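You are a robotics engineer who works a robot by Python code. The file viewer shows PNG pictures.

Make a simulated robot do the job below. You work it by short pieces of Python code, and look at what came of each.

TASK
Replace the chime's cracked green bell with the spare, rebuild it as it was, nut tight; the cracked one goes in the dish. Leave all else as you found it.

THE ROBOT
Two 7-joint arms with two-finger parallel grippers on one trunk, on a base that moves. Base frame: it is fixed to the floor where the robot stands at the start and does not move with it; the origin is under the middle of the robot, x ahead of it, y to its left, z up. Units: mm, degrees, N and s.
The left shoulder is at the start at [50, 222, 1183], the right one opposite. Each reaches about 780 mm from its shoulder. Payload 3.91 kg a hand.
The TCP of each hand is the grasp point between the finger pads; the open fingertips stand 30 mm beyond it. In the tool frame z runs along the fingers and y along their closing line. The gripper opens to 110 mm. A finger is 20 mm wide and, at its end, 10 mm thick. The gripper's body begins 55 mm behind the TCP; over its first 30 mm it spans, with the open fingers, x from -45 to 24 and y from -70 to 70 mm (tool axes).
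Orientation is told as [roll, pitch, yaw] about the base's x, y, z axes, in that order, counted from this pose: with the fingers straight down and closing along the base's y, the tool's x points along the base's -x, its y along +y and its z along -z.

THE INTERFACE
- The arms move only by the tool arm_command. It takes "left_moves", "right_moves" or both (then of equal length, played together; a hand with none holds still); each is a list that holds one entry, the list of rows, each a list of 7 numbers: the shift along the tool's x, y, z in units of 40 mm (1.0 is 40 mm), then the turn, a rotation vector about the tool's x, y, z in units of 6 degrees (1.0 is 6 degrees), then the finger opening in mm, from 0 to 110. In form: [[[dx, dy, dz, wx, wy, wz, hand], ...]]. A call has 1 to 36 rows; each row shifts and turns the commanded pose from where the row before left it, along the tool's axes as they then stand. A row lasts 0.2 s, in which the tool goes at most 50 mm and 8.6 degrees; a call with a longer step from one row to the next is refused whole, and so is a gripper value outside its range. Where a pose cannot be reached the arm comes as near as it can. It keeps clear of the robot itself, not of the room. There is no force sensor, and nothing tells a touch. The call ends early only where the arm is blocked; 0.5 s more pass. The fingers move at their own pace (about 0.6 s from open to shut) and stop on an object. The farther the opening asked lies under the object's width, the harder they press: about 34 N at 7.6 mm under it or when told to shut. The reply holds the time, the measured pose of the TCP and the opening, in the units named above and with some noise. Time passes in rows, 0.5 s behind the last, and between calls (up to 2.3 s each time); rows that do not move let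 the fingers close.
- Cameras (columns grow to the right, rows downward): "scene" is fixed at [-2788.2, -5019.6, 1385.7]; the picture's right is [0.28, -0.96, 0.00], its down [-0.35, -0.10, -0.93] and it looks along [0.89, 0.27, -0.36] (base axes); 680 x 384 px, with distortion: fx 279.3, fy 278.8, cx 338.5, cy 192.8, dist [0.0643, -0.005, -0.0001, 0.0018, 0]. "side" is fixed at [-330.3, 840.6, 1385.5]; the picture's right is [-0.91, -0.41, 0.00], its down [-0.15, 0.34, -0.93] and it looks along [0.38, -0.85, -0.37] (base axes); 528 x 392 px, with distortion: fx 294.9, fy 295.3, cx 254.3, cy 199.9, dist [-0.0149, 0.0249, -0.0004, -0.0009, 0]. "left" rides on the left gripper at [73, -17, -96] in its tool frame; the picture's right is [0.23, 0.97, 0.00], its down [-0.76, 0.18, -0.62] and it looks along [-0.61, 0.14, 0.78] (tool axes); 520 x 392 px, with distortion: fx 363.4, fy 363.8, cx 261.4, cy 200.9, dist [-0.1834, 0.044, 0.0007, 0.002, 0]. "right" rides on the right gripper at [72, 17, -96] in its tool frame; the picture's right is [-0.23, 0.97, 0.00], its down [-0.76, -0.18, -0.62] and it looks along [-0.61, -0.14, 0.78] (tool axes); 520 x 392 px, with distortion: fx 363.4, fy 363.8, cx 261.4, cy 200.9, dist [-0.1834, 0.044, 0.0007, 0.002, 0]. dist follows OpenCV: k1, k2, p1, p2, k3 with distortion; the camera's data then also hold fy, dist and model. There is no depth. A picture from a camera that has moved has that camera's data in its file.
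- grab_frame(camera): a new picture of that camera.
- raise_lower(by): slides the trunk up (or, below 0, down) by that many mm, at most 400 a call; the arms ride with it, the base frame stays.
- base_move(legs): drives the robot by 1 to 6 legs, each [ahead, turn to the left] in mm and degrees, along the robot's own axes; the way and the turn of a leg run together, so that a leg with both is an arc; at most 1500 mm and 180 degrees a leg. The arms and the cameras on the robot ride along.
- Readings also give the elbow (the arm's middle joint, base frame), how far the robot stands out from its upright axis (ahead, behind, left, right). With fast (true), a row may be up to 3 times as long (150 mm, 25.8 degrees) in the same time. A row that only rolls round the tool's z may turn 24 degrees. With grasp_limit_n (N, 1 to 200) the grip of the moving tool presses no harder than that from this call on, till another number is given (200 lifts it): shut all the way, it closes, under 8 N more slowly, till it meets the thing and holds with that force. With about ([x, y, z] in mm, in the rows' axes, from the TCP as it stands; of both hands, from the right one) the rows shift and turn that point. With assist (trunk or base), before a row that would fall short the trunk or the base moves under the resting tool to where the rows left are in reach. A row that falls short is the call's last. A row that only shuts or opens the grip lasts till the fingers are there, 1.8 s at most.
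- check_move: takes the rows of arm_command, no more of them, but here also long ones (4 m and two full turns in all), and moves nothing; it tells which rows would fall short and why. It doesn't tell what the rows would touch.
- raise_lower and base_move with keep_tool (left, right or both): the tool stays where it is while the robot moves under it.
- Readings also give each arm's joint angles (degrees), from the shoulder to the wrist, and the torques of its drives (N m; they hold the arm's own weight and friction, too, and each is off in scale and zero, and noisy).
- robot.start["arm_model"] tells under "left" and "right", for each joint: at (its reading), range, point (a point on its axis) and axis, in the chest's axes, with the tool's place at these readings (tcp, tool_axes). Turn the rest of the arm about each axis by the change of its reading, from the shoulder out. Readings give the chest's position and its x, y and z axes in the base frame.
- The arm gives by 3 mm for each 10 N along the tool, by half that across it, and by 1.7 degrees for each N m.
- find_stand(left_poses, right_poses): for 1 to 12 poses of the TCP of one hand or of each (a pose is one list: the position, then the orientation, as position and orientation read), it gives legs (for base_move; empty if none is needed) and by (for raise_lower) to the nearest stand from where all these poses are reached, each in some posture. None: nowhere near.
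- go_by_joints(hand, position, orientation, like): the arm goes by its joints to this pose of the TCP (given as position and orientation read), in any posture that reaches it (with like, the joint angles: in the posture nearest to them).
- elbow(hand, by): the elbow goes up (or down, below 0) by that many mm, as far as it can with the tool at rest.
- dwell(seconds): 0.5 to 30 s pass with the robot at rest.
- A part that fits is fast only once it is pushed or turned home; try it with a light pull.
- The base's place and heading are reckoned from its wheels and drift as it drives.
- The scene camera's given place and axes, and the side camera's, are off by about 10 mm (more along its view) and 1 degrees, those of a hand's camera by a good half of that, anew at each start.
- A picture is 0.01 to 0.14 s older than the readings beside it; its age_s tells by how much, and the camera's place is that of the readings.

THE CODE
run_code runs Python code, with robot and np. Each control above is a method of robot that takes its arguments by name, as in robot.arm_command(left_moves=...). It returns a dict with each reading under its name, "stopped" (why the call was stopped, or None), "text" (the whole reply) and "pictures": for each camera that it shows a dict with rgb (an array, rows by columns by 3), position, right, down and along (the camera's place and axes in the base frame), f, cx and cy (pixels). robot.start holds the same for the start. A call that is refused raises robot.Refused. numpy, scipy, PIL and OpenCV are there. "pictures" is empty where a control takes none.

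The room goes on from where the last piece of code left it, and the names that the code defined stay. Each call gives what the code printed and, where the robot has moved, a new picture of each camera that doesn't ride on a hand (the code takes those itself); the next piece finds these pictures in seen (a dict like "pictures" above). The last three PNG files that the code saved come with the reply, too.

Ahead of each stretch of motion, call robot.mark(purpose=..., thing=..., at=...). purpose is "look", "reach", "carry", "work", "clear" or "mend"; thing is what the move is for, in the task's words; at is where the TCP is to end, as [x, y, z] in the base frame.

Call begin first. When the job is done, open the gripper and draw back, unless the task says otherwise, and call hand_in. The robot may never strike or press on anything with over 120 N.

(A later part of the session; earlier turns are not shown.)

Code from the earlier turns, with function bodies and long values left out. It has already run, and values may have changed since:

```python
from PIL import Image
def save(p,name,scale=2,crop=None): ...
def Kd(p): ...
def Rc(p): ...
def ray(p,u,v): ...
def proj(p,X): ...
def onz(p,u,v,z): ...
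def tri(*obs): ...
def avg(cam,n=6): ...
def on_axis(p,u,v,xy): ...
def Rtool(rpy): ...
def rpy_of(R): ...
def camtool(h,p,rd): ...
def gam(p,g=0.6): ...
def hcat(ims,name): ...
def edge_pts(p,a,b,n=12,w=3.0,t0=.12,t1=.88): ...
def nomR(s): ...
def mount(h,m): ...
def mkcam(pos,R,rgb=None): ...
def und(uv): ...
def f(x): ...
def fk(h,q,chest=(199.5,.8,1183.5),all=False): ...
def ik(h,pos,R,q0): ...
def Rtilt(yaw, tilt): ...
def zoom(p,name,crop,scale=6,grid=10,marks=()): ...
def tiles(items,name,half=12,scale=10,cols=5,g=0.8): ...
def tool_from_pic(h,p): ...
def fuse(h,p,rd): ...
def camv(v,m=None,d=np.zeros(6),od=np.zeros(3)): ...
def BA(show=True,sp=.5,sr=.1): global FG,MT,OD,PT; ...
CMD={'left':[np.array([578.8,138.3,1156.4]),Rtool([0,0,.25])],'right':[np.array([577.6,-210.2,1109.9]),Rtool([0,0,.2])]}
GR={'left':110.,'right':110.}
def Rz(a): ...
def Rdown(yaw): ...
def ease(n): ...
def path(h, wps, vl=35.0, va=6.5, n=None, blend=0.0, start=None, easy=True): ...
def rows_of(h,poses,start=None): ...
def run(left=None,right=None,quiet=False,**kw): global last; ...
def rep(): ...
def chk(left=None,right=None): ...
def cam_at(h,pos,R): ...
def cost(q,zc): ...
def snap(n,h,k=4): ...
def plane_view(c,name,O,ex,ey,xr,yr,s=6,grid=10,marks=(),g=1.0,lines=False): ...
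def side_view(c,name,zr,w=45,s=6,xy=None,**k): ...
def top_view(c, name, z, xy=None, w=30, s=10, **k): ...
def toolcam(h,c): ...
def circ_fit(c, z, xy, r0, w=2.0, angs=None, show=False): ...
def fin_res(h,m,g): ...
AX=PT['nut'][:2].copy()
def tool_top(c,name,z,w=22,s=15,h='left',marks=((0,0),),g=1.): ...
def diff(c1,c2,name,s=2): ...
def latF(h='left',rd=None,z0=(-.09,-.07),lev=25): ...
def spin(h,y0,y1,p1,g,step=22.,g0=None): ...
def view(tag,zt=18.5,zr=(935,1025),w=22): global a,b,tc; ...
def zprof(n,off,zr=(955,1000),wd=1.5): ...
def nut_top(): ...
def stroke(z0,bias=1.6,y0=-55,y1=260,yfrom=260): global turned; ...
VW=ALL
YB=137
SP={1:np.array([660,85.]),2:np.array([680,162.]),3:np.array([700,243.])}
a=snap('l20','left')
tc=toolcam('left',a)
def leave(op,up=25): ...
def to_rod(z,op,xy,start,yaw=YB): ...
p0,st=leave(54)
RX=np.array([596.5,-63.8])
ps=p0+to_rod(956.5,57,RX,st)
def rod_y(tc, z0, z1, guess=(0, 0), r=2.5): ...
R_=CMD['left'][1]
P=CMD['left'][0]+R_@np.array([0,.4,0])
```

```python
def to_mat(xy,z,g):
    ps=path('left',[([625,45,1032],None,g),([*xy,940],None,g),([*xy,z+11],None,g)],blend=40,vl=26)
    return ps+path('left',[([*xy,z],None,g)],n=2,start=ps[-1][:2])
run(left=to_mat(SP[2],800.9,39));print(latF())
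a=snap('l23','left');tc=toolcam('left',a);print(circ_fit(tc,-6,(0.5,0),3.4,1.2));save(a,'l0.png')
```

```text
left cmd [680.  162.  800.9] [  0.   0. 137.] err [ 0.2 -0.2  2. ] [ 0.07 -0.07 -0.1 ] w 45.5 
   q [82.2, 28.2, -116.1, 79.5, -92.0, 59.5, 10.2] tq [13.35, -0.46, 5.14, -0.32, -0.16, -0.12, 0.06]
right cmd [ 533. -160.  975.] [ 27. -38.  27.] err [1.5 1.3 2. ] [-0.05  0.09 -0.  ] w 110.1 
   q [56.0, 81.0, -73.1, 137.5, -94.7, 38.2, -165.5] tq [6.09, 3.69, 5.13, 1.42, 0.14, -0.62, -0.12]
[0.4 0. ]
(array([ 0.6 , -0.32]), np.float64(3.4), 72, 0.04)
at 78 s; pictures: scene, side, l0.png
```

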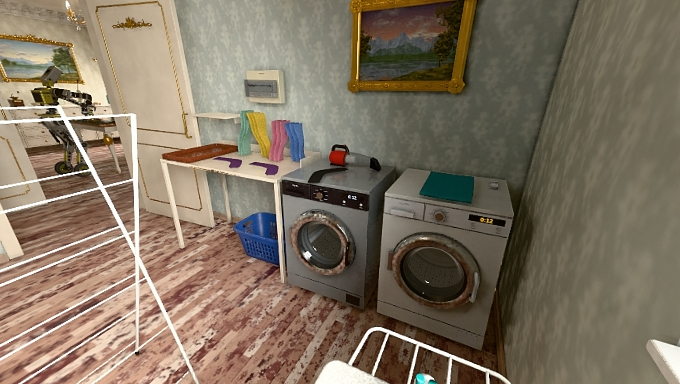

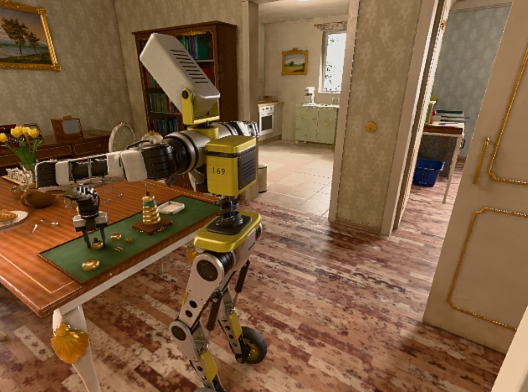

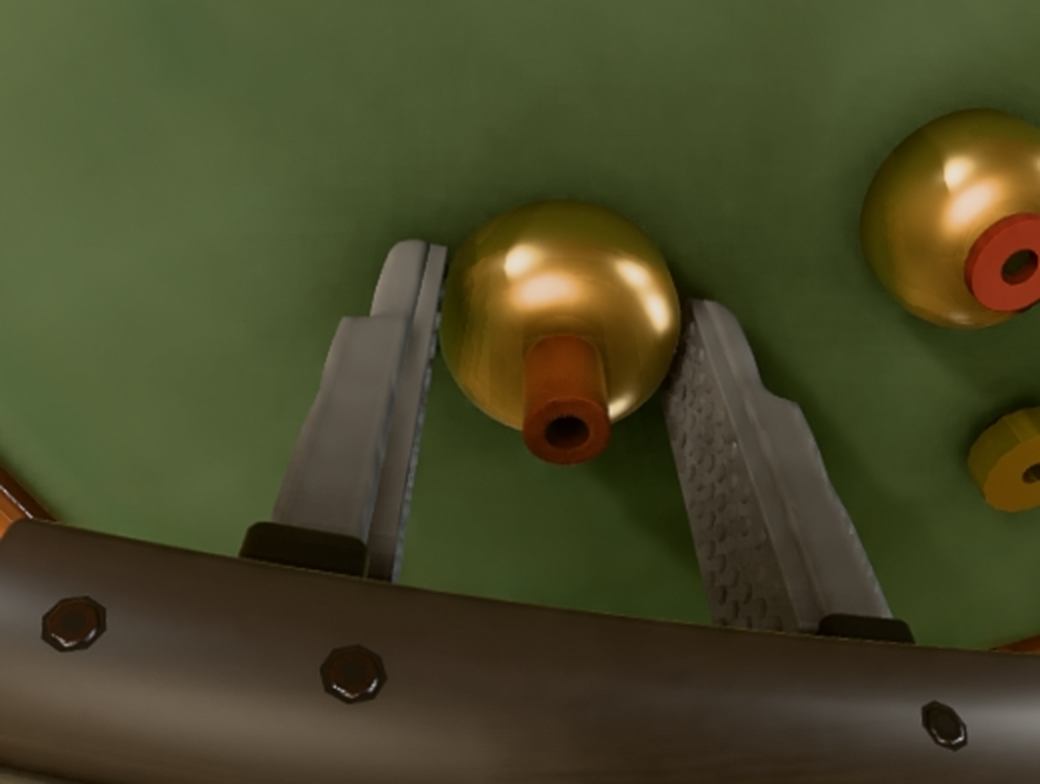

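```python
P=CMD['left'][0]-[0,0,.6];R_=CMD['left'][1]
run(left=[(P,R_,39),(P,R_,50),(P,R_,58)],quiet=True)
a=snap('l24','left');tc=toolcam('left',a);print(circ_fit(tc,-6,(0.5,0),3.4,1.2))
robot.mark(purpose='reach',thing='the third bell',at=[596,-64,936])
ps=[(P+[0,0,10],R_,58)]+to_rod(936,62,np.array([596.3,-64.0]),(P+[0,0,10],R_));print([q[0].round().tolist() for q in ps])
run(left=ps)
view('25',zt=-6,w=26,zr=(885,1000))
print(circ_fit(tc,-6,(0,0),6.7,1.5,angs=np.r_[-120:120:5]),rod_y(tc,-10,-24,(0,0)))
save(a,'l.png')
```

```text
(array([ 1.87, -0.96]), np.float64(3.33), 72, 0.04)
[[680.0, 162.0, 810.0], [680.0, 162.0, 830.0], [680.0, 162.0, 855.0], [677.0, 158.0, 884.0], [671.0, 147.0, 914.0], [662.0, 132.0, 947.0], [652.0, 116.0, 982.0], [643.0, 99.0, 1016.0], [633.0, 71.0, 1035.0], [622.0, 33.0, 1039.0], [612.0, -5.0, 1041.0], [603.0, -40.0, 1043.0], [597.0, -60.0, 1031.0], [596.0, -64.0, 1006.0], [596.0, -64.0, 980.0], [596.0, -64.0, 961.0], [596.0, -64.0, 954.0], [596.0, -64.0, 943.0], [596.0, -64.0, 936.0]]
left cmd [596.3 -64.  936. ] [  0.   0. 137.] err [0.8 1.  0.1] [ 0.   -0.14 -0.1 ] w 62.3 
   q [97.5, 0.2, -109.4, 86.5, -81.0, 71.3, 40.3] tq [12.54, 0.41, 5.11, -0.99, -0.11, -0.09, 0.1]
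right cmd [ 533. -160.  975.] [ 27. -38.  27.] err [1.5 1.2 2. ] [-0.05  0.09 -0.  ] w 110.1 
   q [56.1, 81.0, -73.1, 137.5, -94.6, 38.3, -165.5] tq [6.02, 3.71, 4.88, 1.33, 0.15, -0.65, -0.12]
Traceback (most recent call last):
  File "code41", line 9, in <module>
    print(circ_fit(tc,-6,(0,0),6.7,1.5,angs=np.r_[-120:120:5]),rod_y(tc,-10,-24,(0,0)))
                                                               ~~~~~^^^^^^^^^^^^^^^^^^
  File "code39", line 7, in rod_y
    rr=und(e)@Rc(tc).T;t=(guess[0]-tc['position'][0])/rr[:,0];o.append(np.median(tc['position'][1]+t*rr[:,1]))
       ~~~^^^
  File "code8", line 32, in und
    x=cv2.undistortPointsIter(np.array(uv,float).reshape(-1,1,2),KK,DD,None,None,(3,100,1e-10))[:,0]
      ~~~~~~~~~~~~~~~~~~~~~~~^^^^^^^^^^^^^^^^^^^^^^^^^^^^^^^^^^^^^^^^^^^^^^^^^^^^^^^^^^^^^^^^^^
cv2.error: OpenCV(4.12.0) /io/opencv/modules/calib3d/src/undistort.dispatch.cpp:347: error: (-215:Assertion failed) CV_IS_MAT(_src) && CV_IS_MAT(_dst) && (_src->rows == 1 || _src->cols == 1) && (_dst->rows == 1 || _dst->cols == 1) && _src->cols + _src->rows - 1 == _dst->rows + _dst->cols - 1 && (CV_MAT_TYPE(_src->type) == CV_32FC2 || CV_MAT_TYPE(_src->type) == CV_64FC2) && (CV_MAT_TYPE(_dst->type) == CV_32FC2 || CV_MAT_TYPE(_dst->type) == CV_64FC2) in function 'cvUndistortPointsInternal'
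at 83 s; pictures: scene, side, s.png
```

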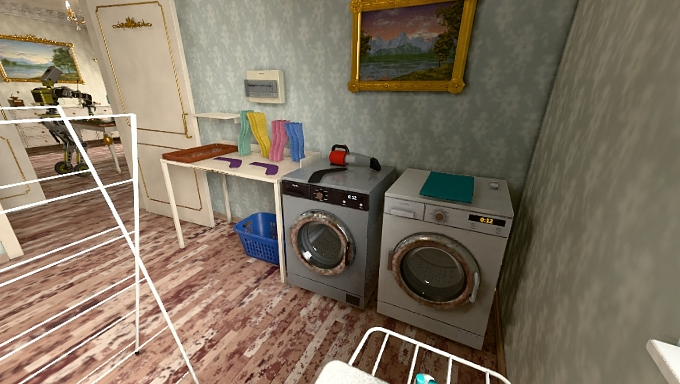

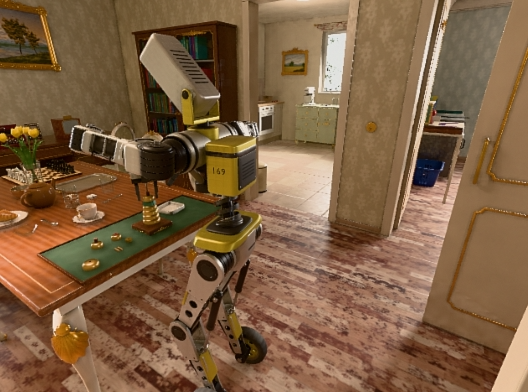

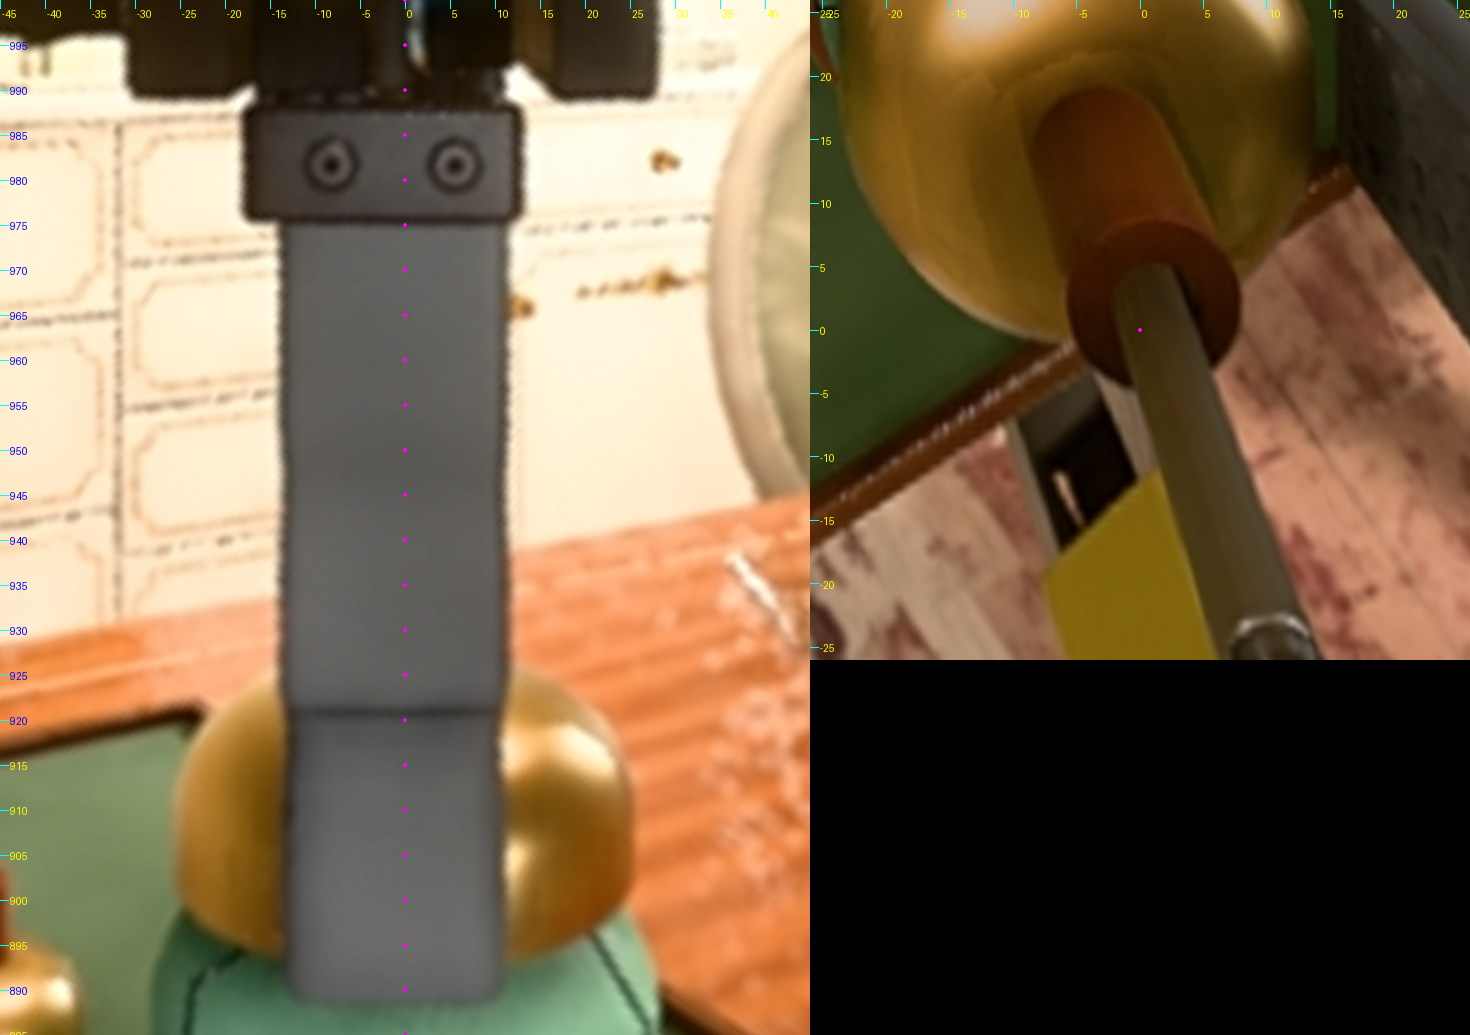

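```python
print(circ_fit(tc,-6,(2,1),6.9,1.2,angs=np.r_[-120:120:5]))
robot.mark(purpose='carry',thing='the third bell with its sleeve',at=[700,243,800])
R_=CMD['left'][1];P=CMD['left'][0]+R_@np.array([.6,1.1,0])
run(left=[(P,R_,55),(P,R_,51),(P,R_,44),(P,R_,44)],quiet=True);print(latF(),last['left_width'])
run(left=path('left',[([596.3,-64.1,1028.5],None,44)],n=10));print(latF())
view('26',zt=-6,w=26,zr=(865,1030))
print(circ_fit(tc,-6,(1,0),6.9,1.5),circ_fit(tc,-6,(1,0),3.4,1.5))
save(a,'l.png')
```

```text
(array([1.79, 1.12]), np.float64(6.86), 47, 0.04)
[-0.1  0.4] 50.3
left cmd [ 596.3  -64.1 1028.5] [  0.   0. 137.] err [0.6 1.1 0.3] [ 0.08 -0.21 -0.1 ] w 50.3 
   q [106.5, 2.0, -102.3, 87.3, -72.8, 79.6, 38.6] tq [12.71, 1.28, 5.91, -1.74, -0.07, 0.06, 0.04]
right cmd [ 533. -160.  975.] [ 27. -38.  27.] err [1.5 1.2 1.9] [-0.05  0.09 -0.  ] w 110.1 
   q [56.0, 81.0, -73.2, 137.4, -94.7, 38.1, -165.5] tq [6.11, 3.38, 5.15, 1.34, 0.16, -0.59, -0.12]
[-0.2  0.6]
(array([ 0.99, -0.48]), np.float64(6.82), 66, 0.08) (array([ 0.89, -0.42]), np.float64(3.37), 72, 0.02)
at 86 s; pictures: scene, side, s.png, l.png
```

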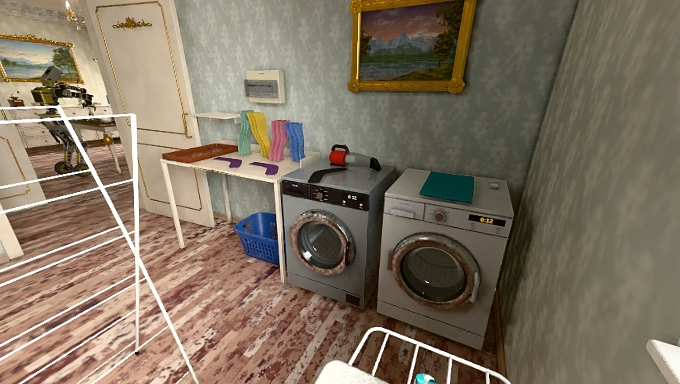

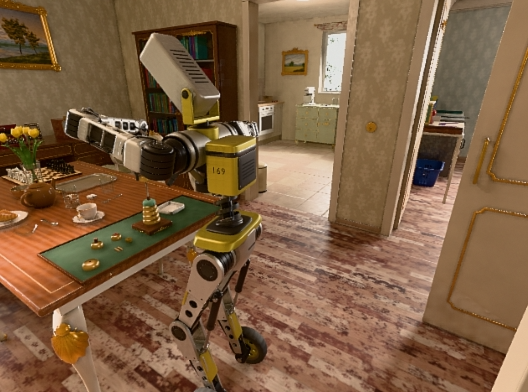

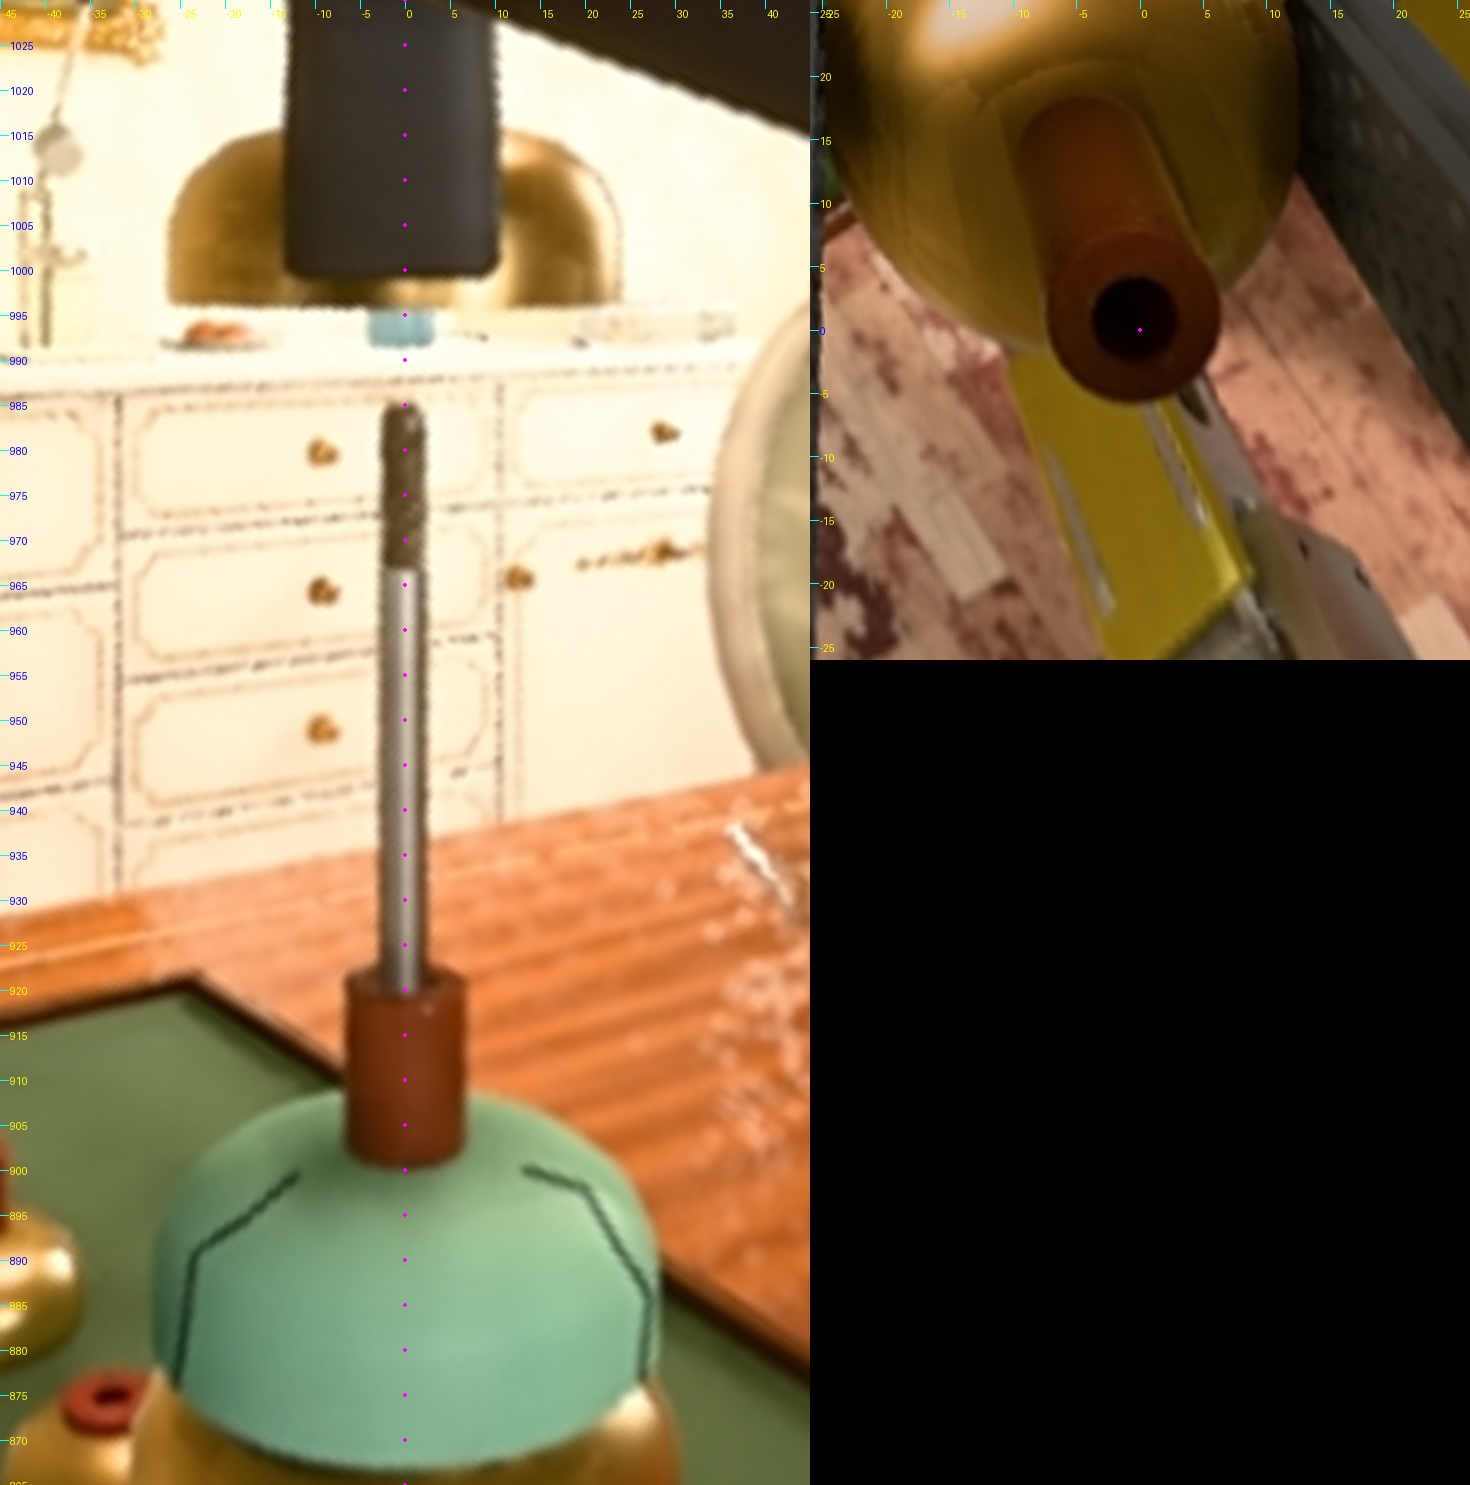

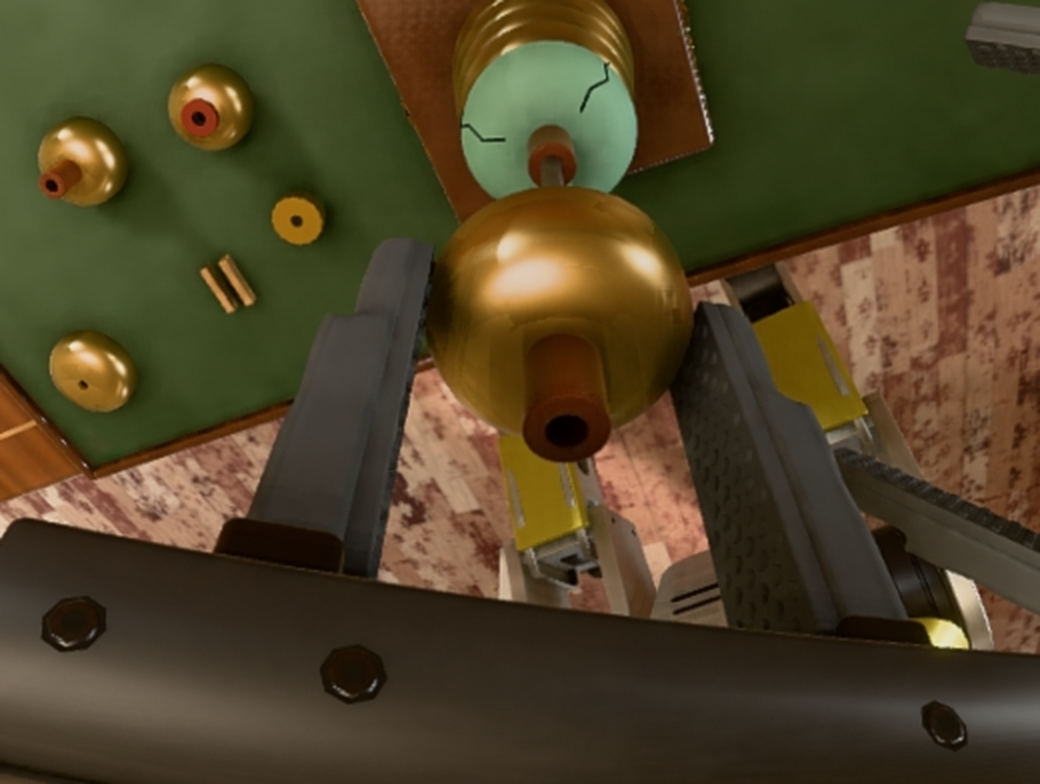

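```python
run(left=to_mat(SP[3],799.2,44));print(latF())
a=snap('l27','left');tc=toolcam('left',a);print(circ_fit(tc,-6,(0.9,-.4),3.4,1.2))
P=CMD['left'][0].copy();R_=CMD['left'][1]
run(left=[(P,R_,54),(P,R_,62)],quiet=True)
a=snap('l28','left');tc=toolcam('left',a);print(circ_fit(tc,-6,(0.9,-.4),3.4,1.5));save(a,'l0.png')
robot.mark(purpose='reach',thing='the sleeve on the green bell',at=[596,-64,938])
ps=[(P+[0,0,10],R_,62)]+to_rod(938,62,np.array([596.3,-64.3]),(P+[0,0,10],R_))
ps=[(p,R,float(np.interp(i,[4,11],[62,28]))) for i,(p,R,g) in enumerate(ps)]
print([(q[0].round().tolist(),round(q[2])) for q in ps])
run(left=ps)
view('29',zt=16.7,w=26,zr=(885,1000))
print(circ_fit(tc,16.7,(0,0),6.8,1.8,angs=np.r_[-120:120:5]))
save(a,'l.png')
```

```text
left cmd [700.  243.  799.2] [  0.   0. 137.] err [1.5 0.8 1.3] [ 0.07 -0.07 -0.1 ] w 50.3 
   q [82.2, 35.7, -116.0, 74.1, -87.9, 59.0, -4.1] tq [11.48, -1.01, 4.5, -0.72, -0.01, -0.59, 0.02]
right cmd [ 533. -160.  975.] [ 27. -38.  27.] err [-1.2  0.   1.5] [-0.16  0.14  0.04] w 110.1 
   q [56.4, 81.1, -72.8, 137.7, -94.1, 38.6, -165.4] tq [5.82, 3.48, 4.89, 1.06, 0.07, -0.71, -0.15]
[ 1.6 -1.9]
(array([ 0.89, -0.55]), np.float64(3.37), 72, 0.04)
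(array([ 1.03, -0.6 ]), np.float64(4.46), 38, 0.23)
[([700.0, 243.0, 809.0], 62), ([700.0, 243.0, 829.0], 62), ([700.0, 243.0, 854.0], 62), ([697.0, 239.0, 882.0], 62), ([689.0, 228.0, 912.0], 62), ([679.0, 214.0, 944.0], 57), ([667.0, 199.0, 978.0], 52), ([655.0, 182.0, 1013.0], 47), ([645.0, 155.0, 1034.0], 43), ([635.0, 115.0, 1037.0], 38), ([626.0, 74.0, 1039.0], 33), ([618.0, 35.0, 1041.0], 28), ([610.0, -4.0, 1042.0], 28), ([602.0, -39.0, 1043.0], 28), ([597.0, -59.0, 1032.0], 28), ([596.0, -64.0, 1008.0], 28), ([596.0, -64.0, 983.0], 28), ([596.0, -64.0, 963.0], 28), ([596.0, -64.0, 956.0], 28), ([596.0, -64.0, 945.0], 28), ([596.0, -64.0, 938.0], 28)]
left cmd [596.3 -64.3 938. ] [  0.   0. 137.] err [0.4 0.1 0.6] [-0.15  0.14 -0.3 ] w 28.3 
   q [99.0, -0.2, -110.4, 86.5, -79.0, 70.4, 39.8] tq [12.43, 0.39, 5.14, -1.21, -0.14, -0.1, 0.03]
right cmd [ 533. -160.  975.] [ 27. -38.  27.] err [-0.7  0.   1.2] [-0.05  0.09  0.1 ] w 110.1 
   q [56.4, 81.1, -72.8, 137.7, -94.2, 38.5, -165.4] tq [5.93, 3.48, 5.04, 1.2, 0.13, -0.63, -0.12]
(array([ 1.57, -0.4 ]), np.float64(6.88), 45, 0.12)
at 97 s; pictures: scene, side, l0.png, s.png, l.png
```

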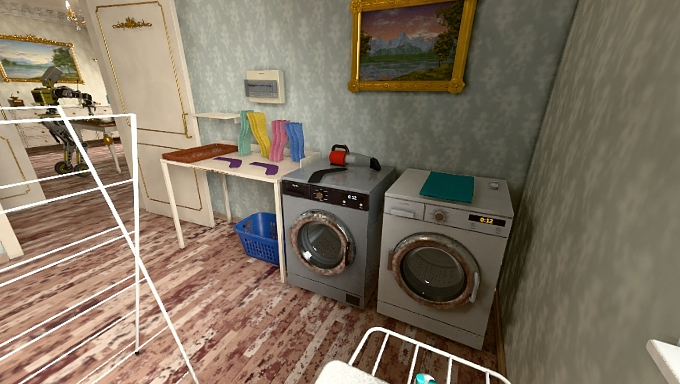

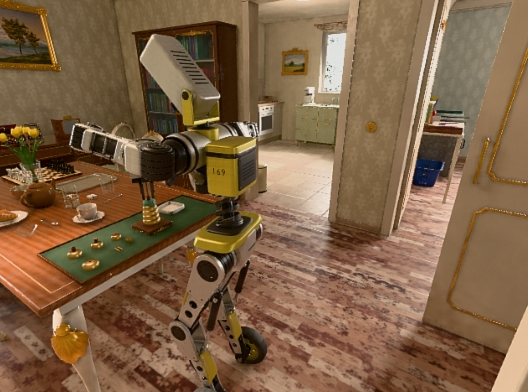

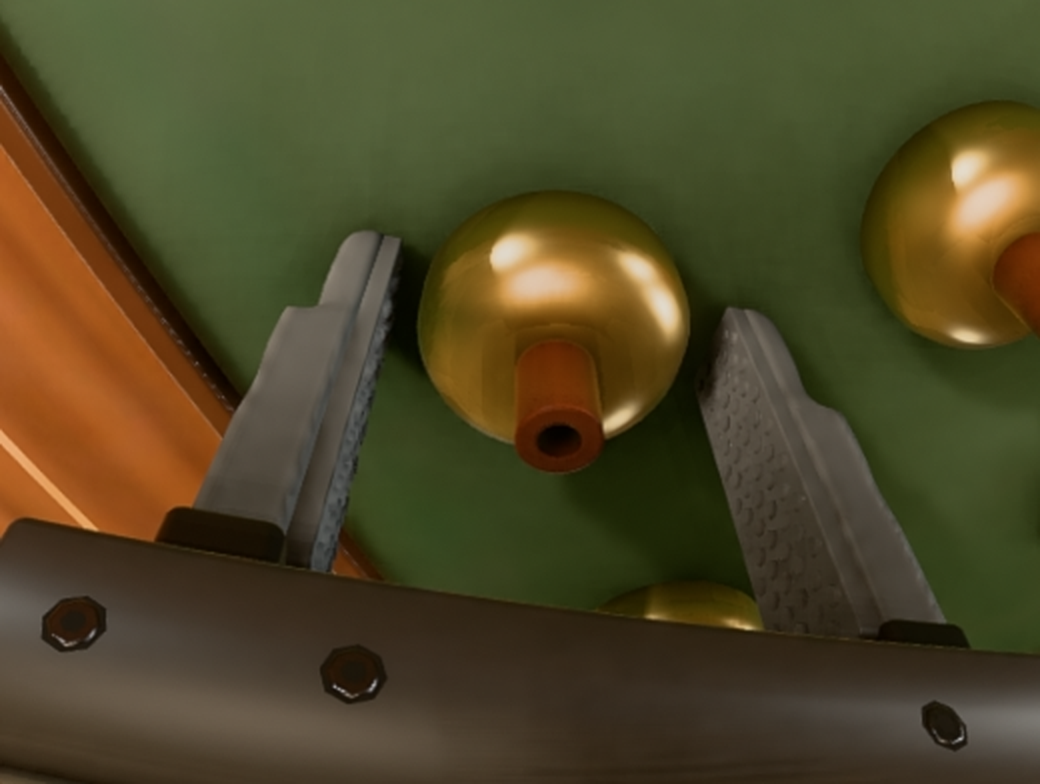

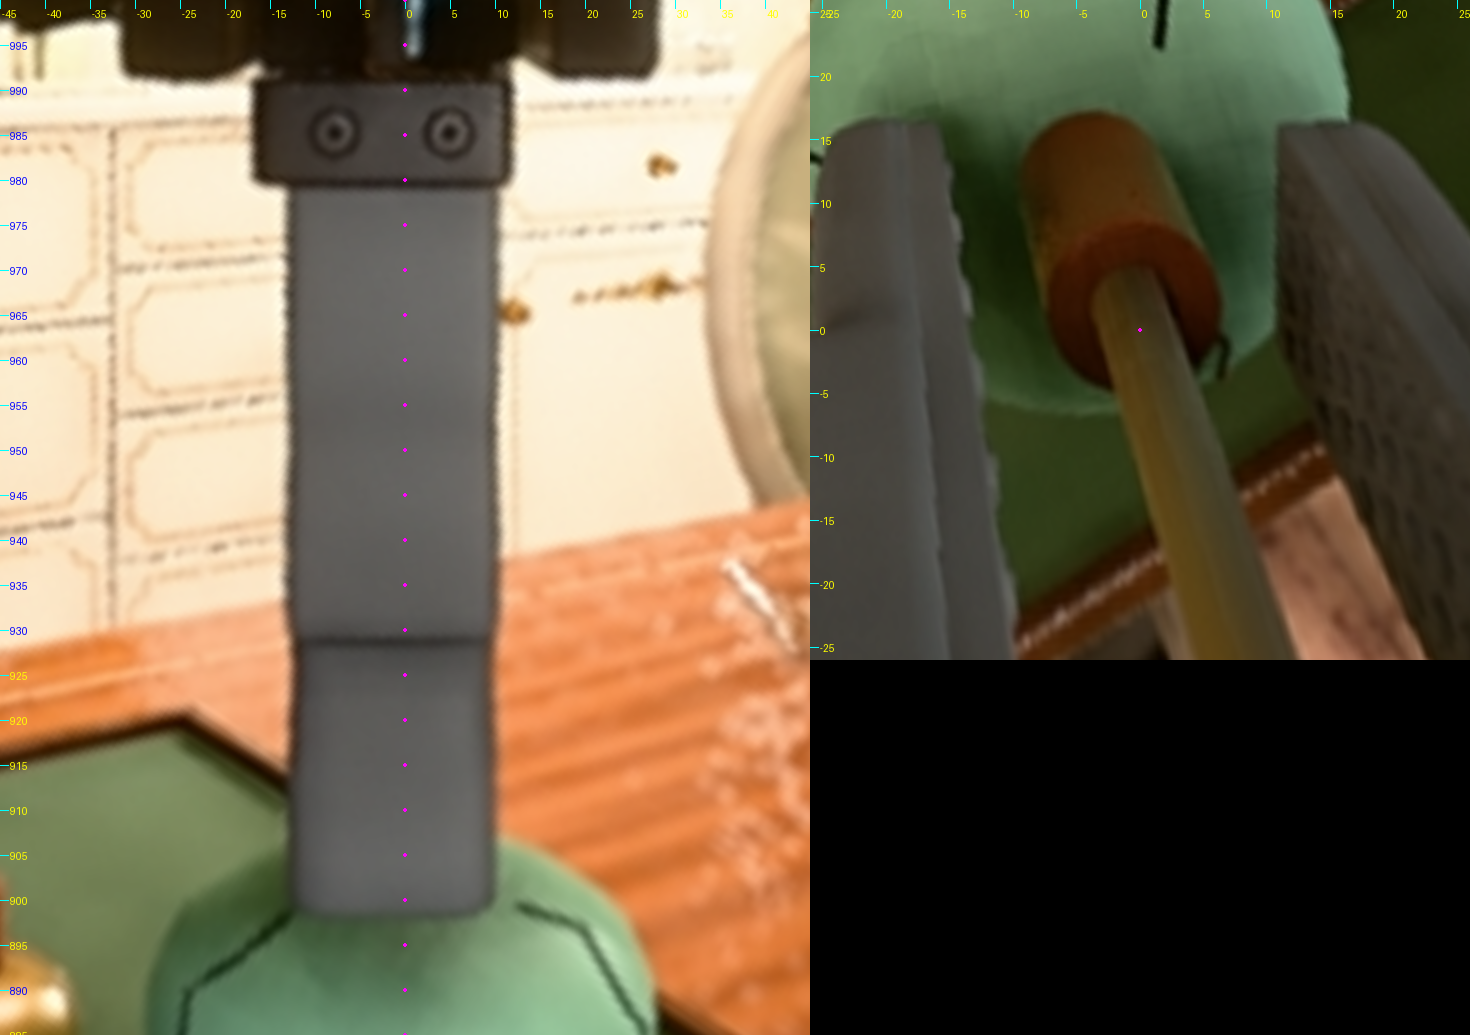

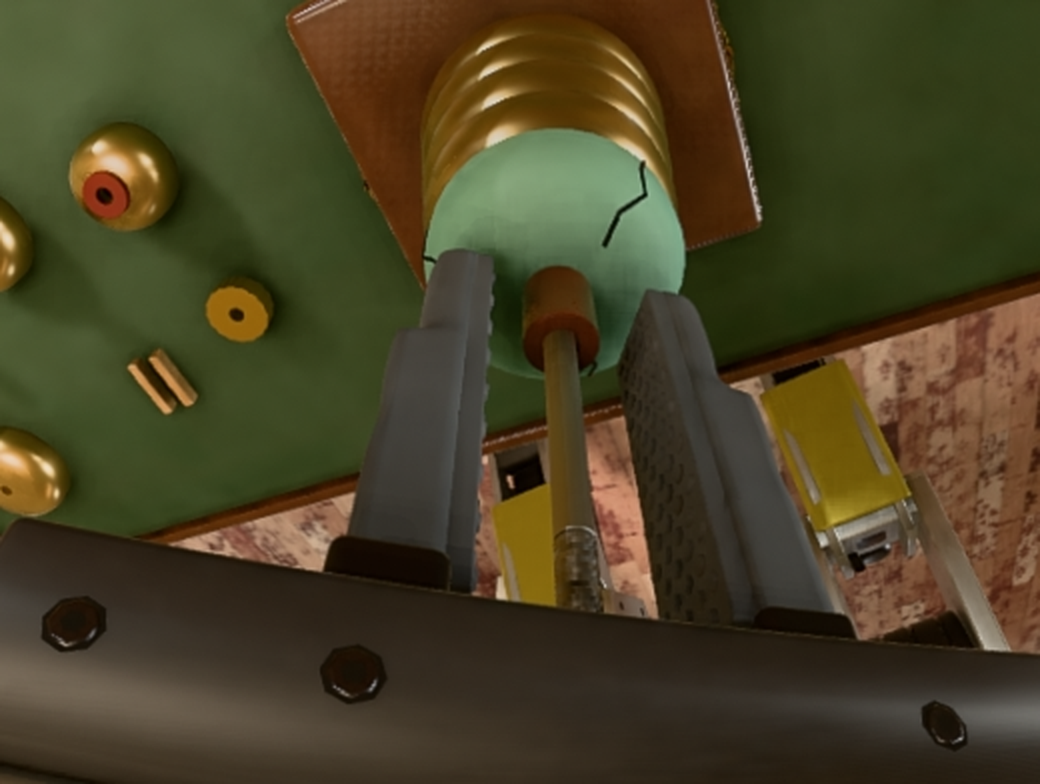

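```python
robot.mark(purpose='carry',thing='the sleeve from the green bell',at=[630,200,803])
R_=CMD['left'][1];P=CMD['left'][0]+R_@np.array([.5,0,0])
run(left=[(P,R_,19),(P,R_,14),(P,R_,8),(P,R_,8)],quiet=True);print(latF(),last['left_width'])
run(left=path('left',[([596.5,-64.4,1030],None,8)],n=9));print(latF())
view('30',zt=16.7,w=26,zr=(865,1030))
print(circ_fit(tc,16.7,(1,0),6.9,1.5),circ_fit(tc,16.7,(1,0),3.4,1.5))
```

```text
[-0.2  0.1] 12.5
left cmd [ 596.5  -64.4 1030. ] [  0.   0. 137.] err [-1.  -1.2 -1.1] [-0.07  0.07 -0.3 ] w 12.5 
   q [107.3, 1.9, -102.6, 86.8, -71.6, 79.4, 37.9] tq [12.81, 1.32, 5.55, -1.49, -0.09, -0.02, 0.06]
right cmd [ 533. -160.  975.] [ 27. -38.  27.] err [-0.8  0.   1.2] [-0.05  0.09  0.1 ] w 110.1 
   q [56.4, 81.1, -72.8, 137.6, -94.2, 38.5, -165.4] tq [6.17, 3.83, 5.18, 1.32, 0.16, -0.64, -0.09]
[-0.   0.2]
(array([ 1.17, -0.92]), np.float64(7.34), 61, 0.3) (array([ 0.93, -0.78]), np.float64(3.79), 66, 0.16)
at 100 s; pictures: scene, side, s.png
```

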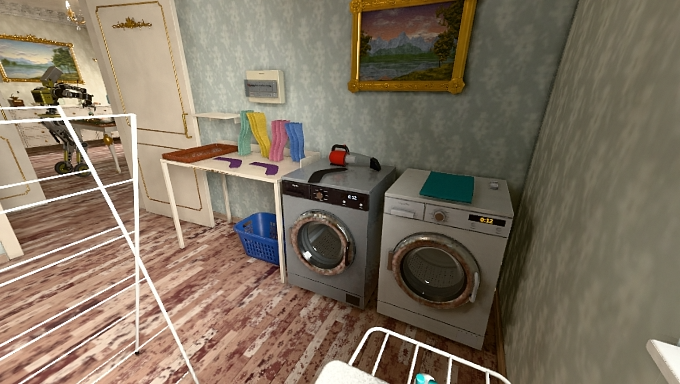

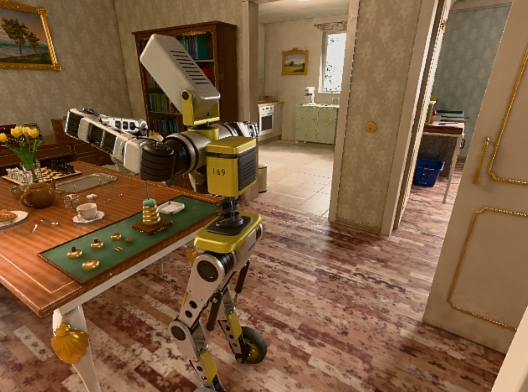

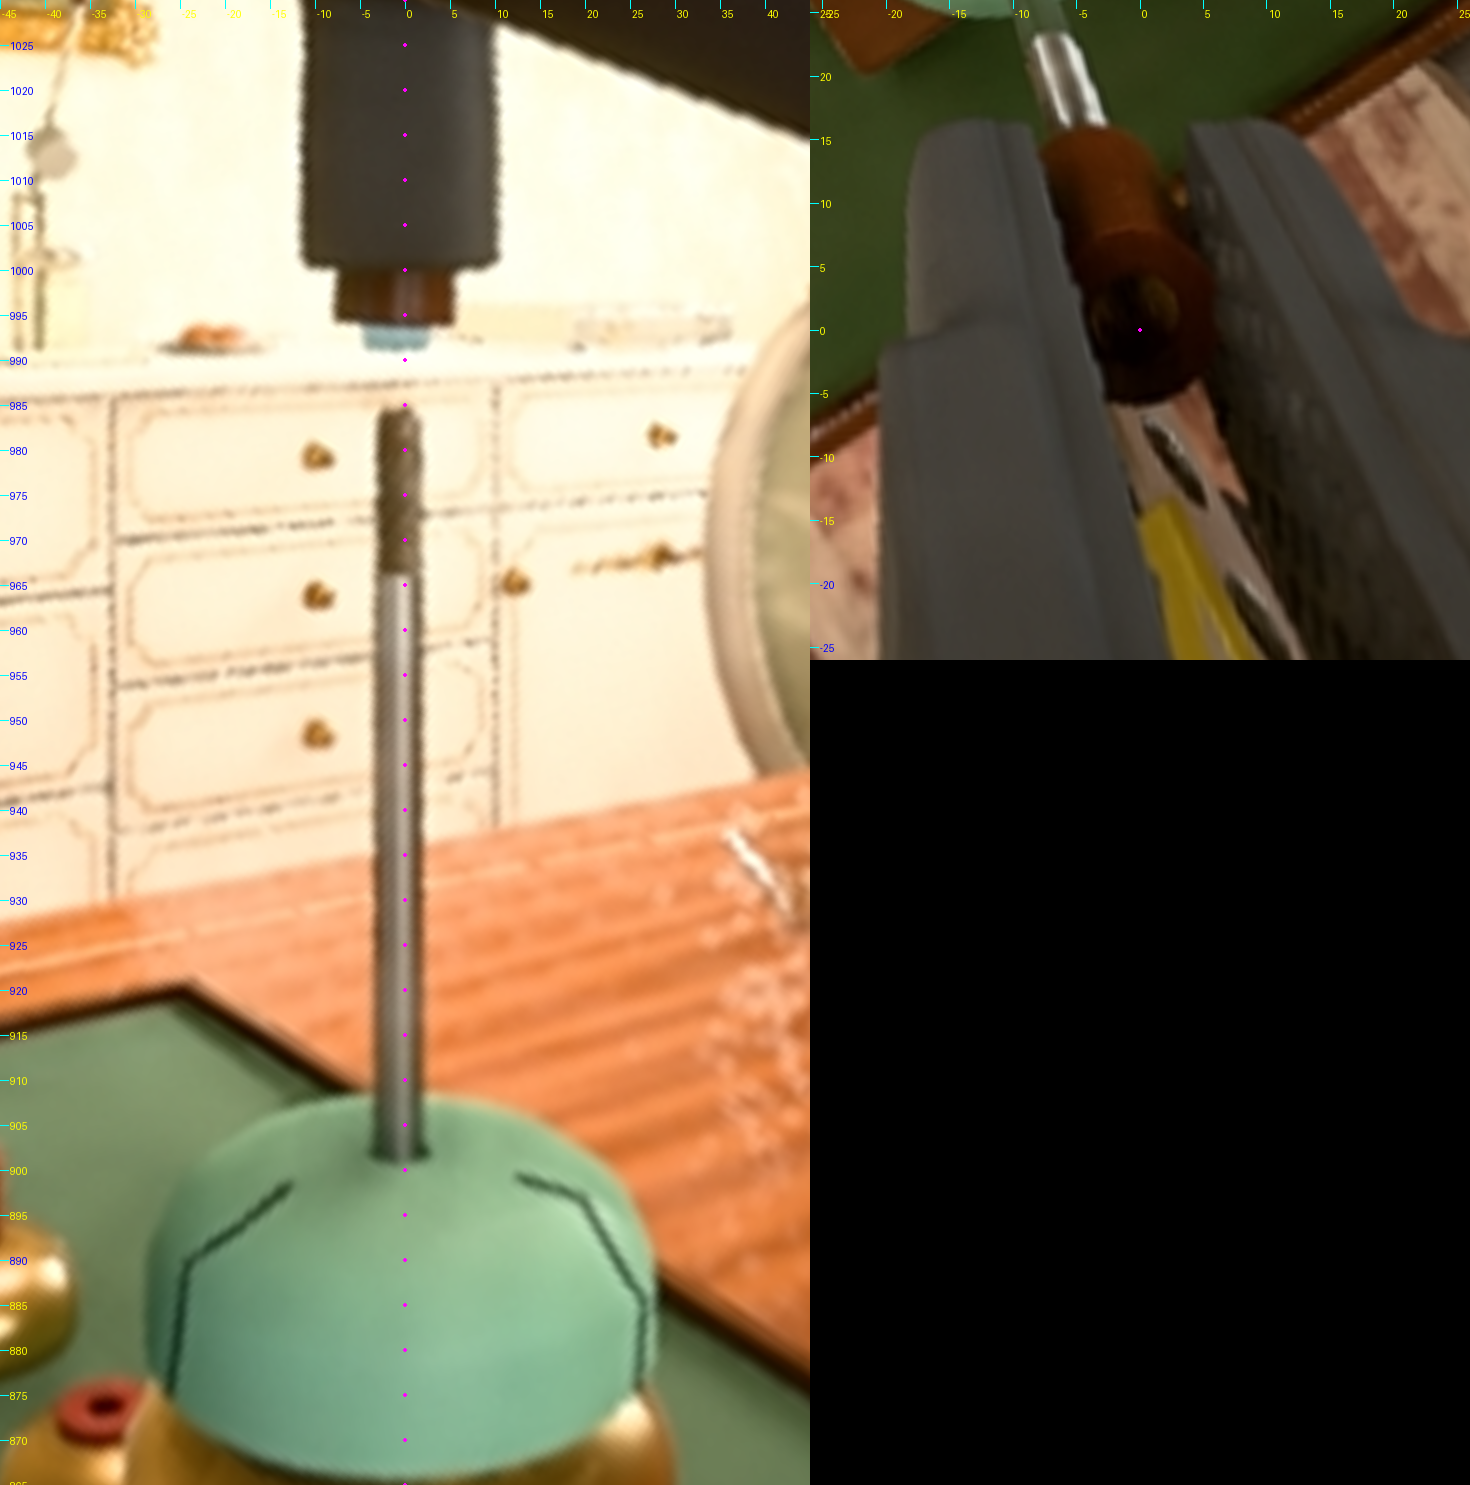

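```python
ims=[top_view(VW[n]['c'],None,784,xy=(640,-258),w=80,s=3.2,grid=20) for n in('r0','r1','l2')]
ims2=[top_view(VW[n]['c'],None,771,xy=(640,-258),w=80,s=3.2,grid=20) for n in('r0','r1','l2')]
o=Image.new('RGB',(3*512,1024))
for i in range(3):o.paste(ims[i],(512*i,0));o.paste(ims2[i],(512*i,512))
o.save('t.png')
GO=np.array([7,0,29.9])
def rpose(c,hd,tl=39): R=Rtilt(hd,tl);return np.array(c,float)-R@GO,R
for hd in(25,35,45):
    g,R=rpose([*AX,882.5],hd);d,Rd=rpose([640,-258,775],hd-25)
    ps=path('right',[(g-R[:,2]*45,R,74),(g,R,70),(g+[0,0,115],R),(np.r_[d[:2],g[2]+100],Rd),(d,Rd)],vl=40,va=7.5)
    print(hd,g.round(),len(ps),chk(right=ps),ik('right',g,R,np.array(last['right_joint angles'])),ik('right',g+[0,0,115],R,np.array(last['right_joint angles'])),ik('right',d,Rd,np.array(last['right_joint angles'])))
```

```text
25 [585. -70. 910.] 18 right hand would fall short: row 18 (row 18: joint 5 at its end (1 is at the shoulder); short by 20.0 mm and 0.0 degrees; another posture of the arm reaches the last pose; with assist the robot looks for a place from which the rows are in reach) (array([  58.9,   42.6,  -87.8,  131.3, -155.3,   74. , -112.1]), 0.0) (array([  80.3,   42.6,  -83. ,  137.8, -131.1,   81.7, -109.6]), 0.0) (array([  12.1,   54.2,  -43.9,  114.4, -164. ,   57.5, -124.3]), 8.4)
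35 [586. -72. 910.] 18 every row is in reach (array([  56.5,   46.7,  -83.9,  130.6, -150. ,   65.3, -125.8]), 0.0) (array([  77.3,   47.2,  -79.5,  137. , -126.9,   74. , -123.7]), 0.0) (array([  36.2,   64.6,  -75.7,  113.6, -164. ,   44.3, -114.4]), 0.0)
45 [587. -74. 910.] 17 every row is in reach (array([  55.7,   49.8,  -81.3,  128.7, -141.7,   57.5, -140.7]), 0.0) (array([  75.3,   50.8,  -76.9,  135. , -120.2,   67.1, -138.7]), 0.0) (array([  36.5,   66.9,  -75.3,  111.5, -155.6,   34.9, -129.2]), 0.0)
at 100 s; pictures: scene, side, t.png
```

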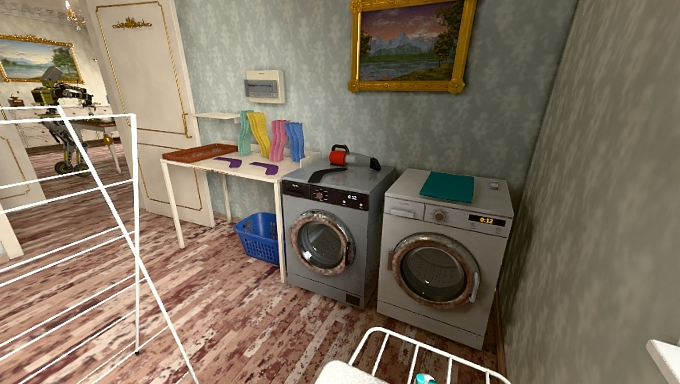

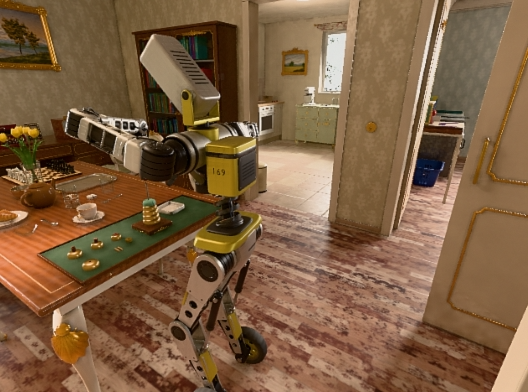

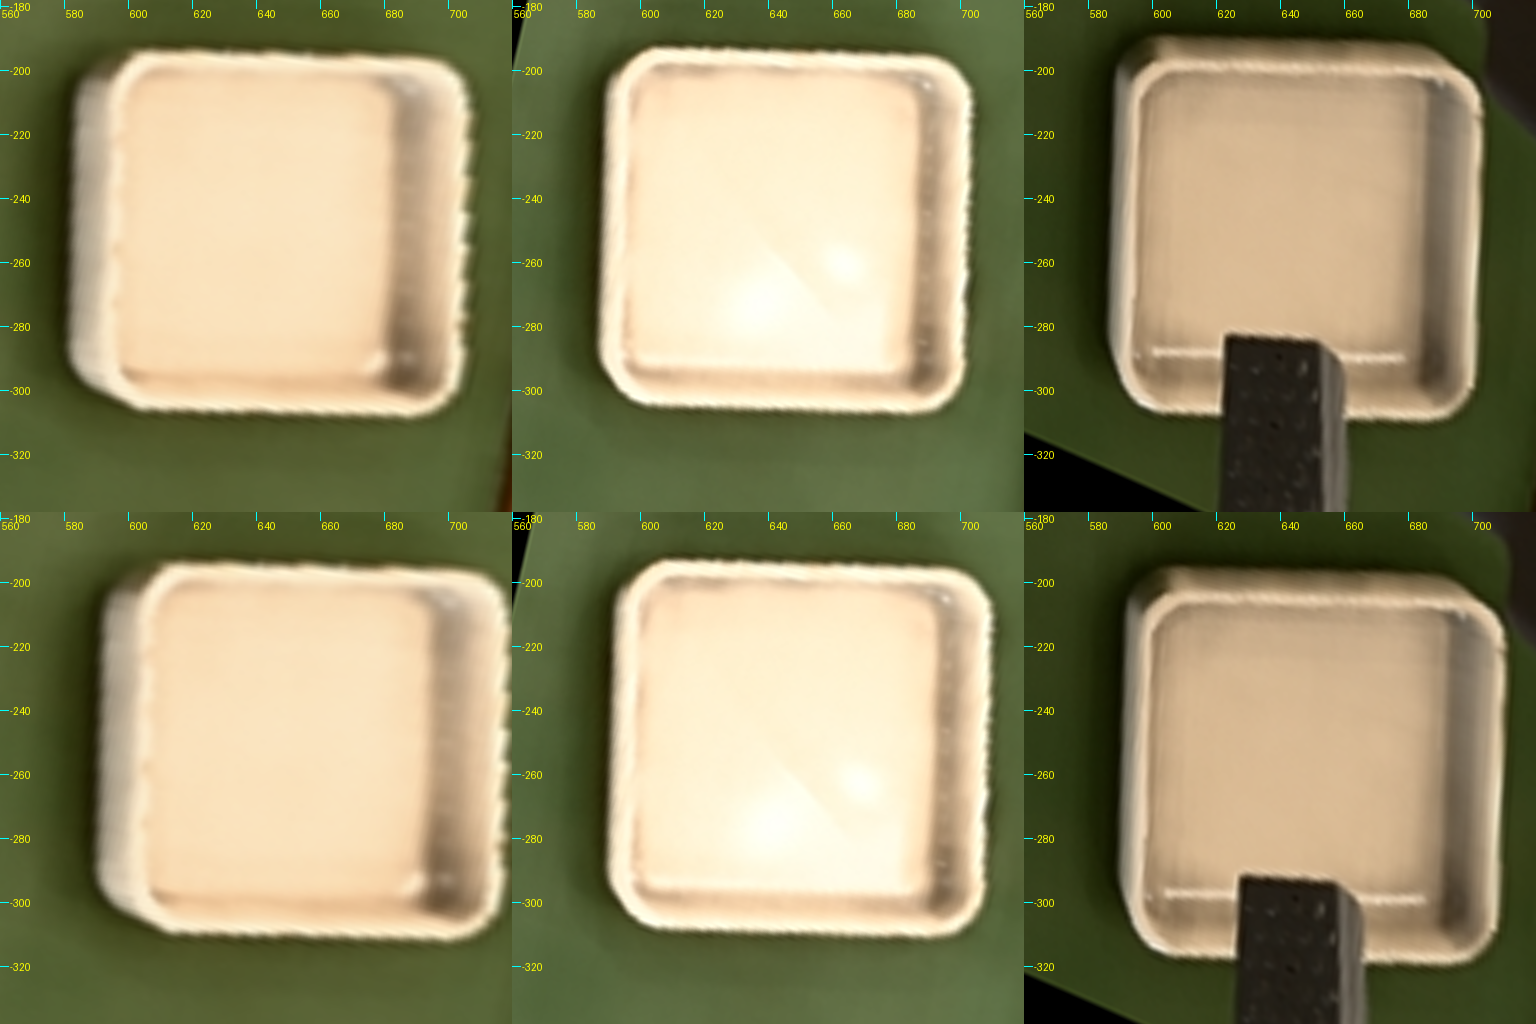

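```python
SP[4]=np.array([630,200.])
pl_=to_mat(SP[4],803.3,8)
g,RG=rpose([*AX,882.5],45)
pr_=[(CMD['right'][0],CMD['right'][1],110)]*4+path('right',[(g-RG[:,2]*30,RG,76)],n=10)
print(len(pl_),chk(left=pl_,right=pr_))
run(left=pl_,right=pr_);print(latF())
a=snap('l31','left');b=snap('r31','right');save(a,'l.png');save(b,'r.png')
```

```text
19 every row is in reach
left cmd [630.  200.  803.3] [  0.   0. 137.] err [ 1.5 -0.3  0.9] [-0.07  0.07 -0.3 ] w 12.5 
   q [85.2, 38.6, -120.4, 94.7, -97.3, 57.2, 15.8] tq [11.47, -0.02, 4.33, 0.18, -0.16, -0.16, 0.03]
right cmd [574.  -87.6 933.5] [ -0. -39.  45.] err [-0.4  0.3  1.2] [-0.13  0.02 -0.26] w 76.0 
   q [55.6, 53.7, -77.2, 134.3, -138.2, 60.8, -141.2] tq [8.58, 1.99, 5.3, 2.09, -0.34, -0.49, -0.15]
[ 0.5 -0.2]
at 105 s; pictures: scene, side, l.png, r.png
```

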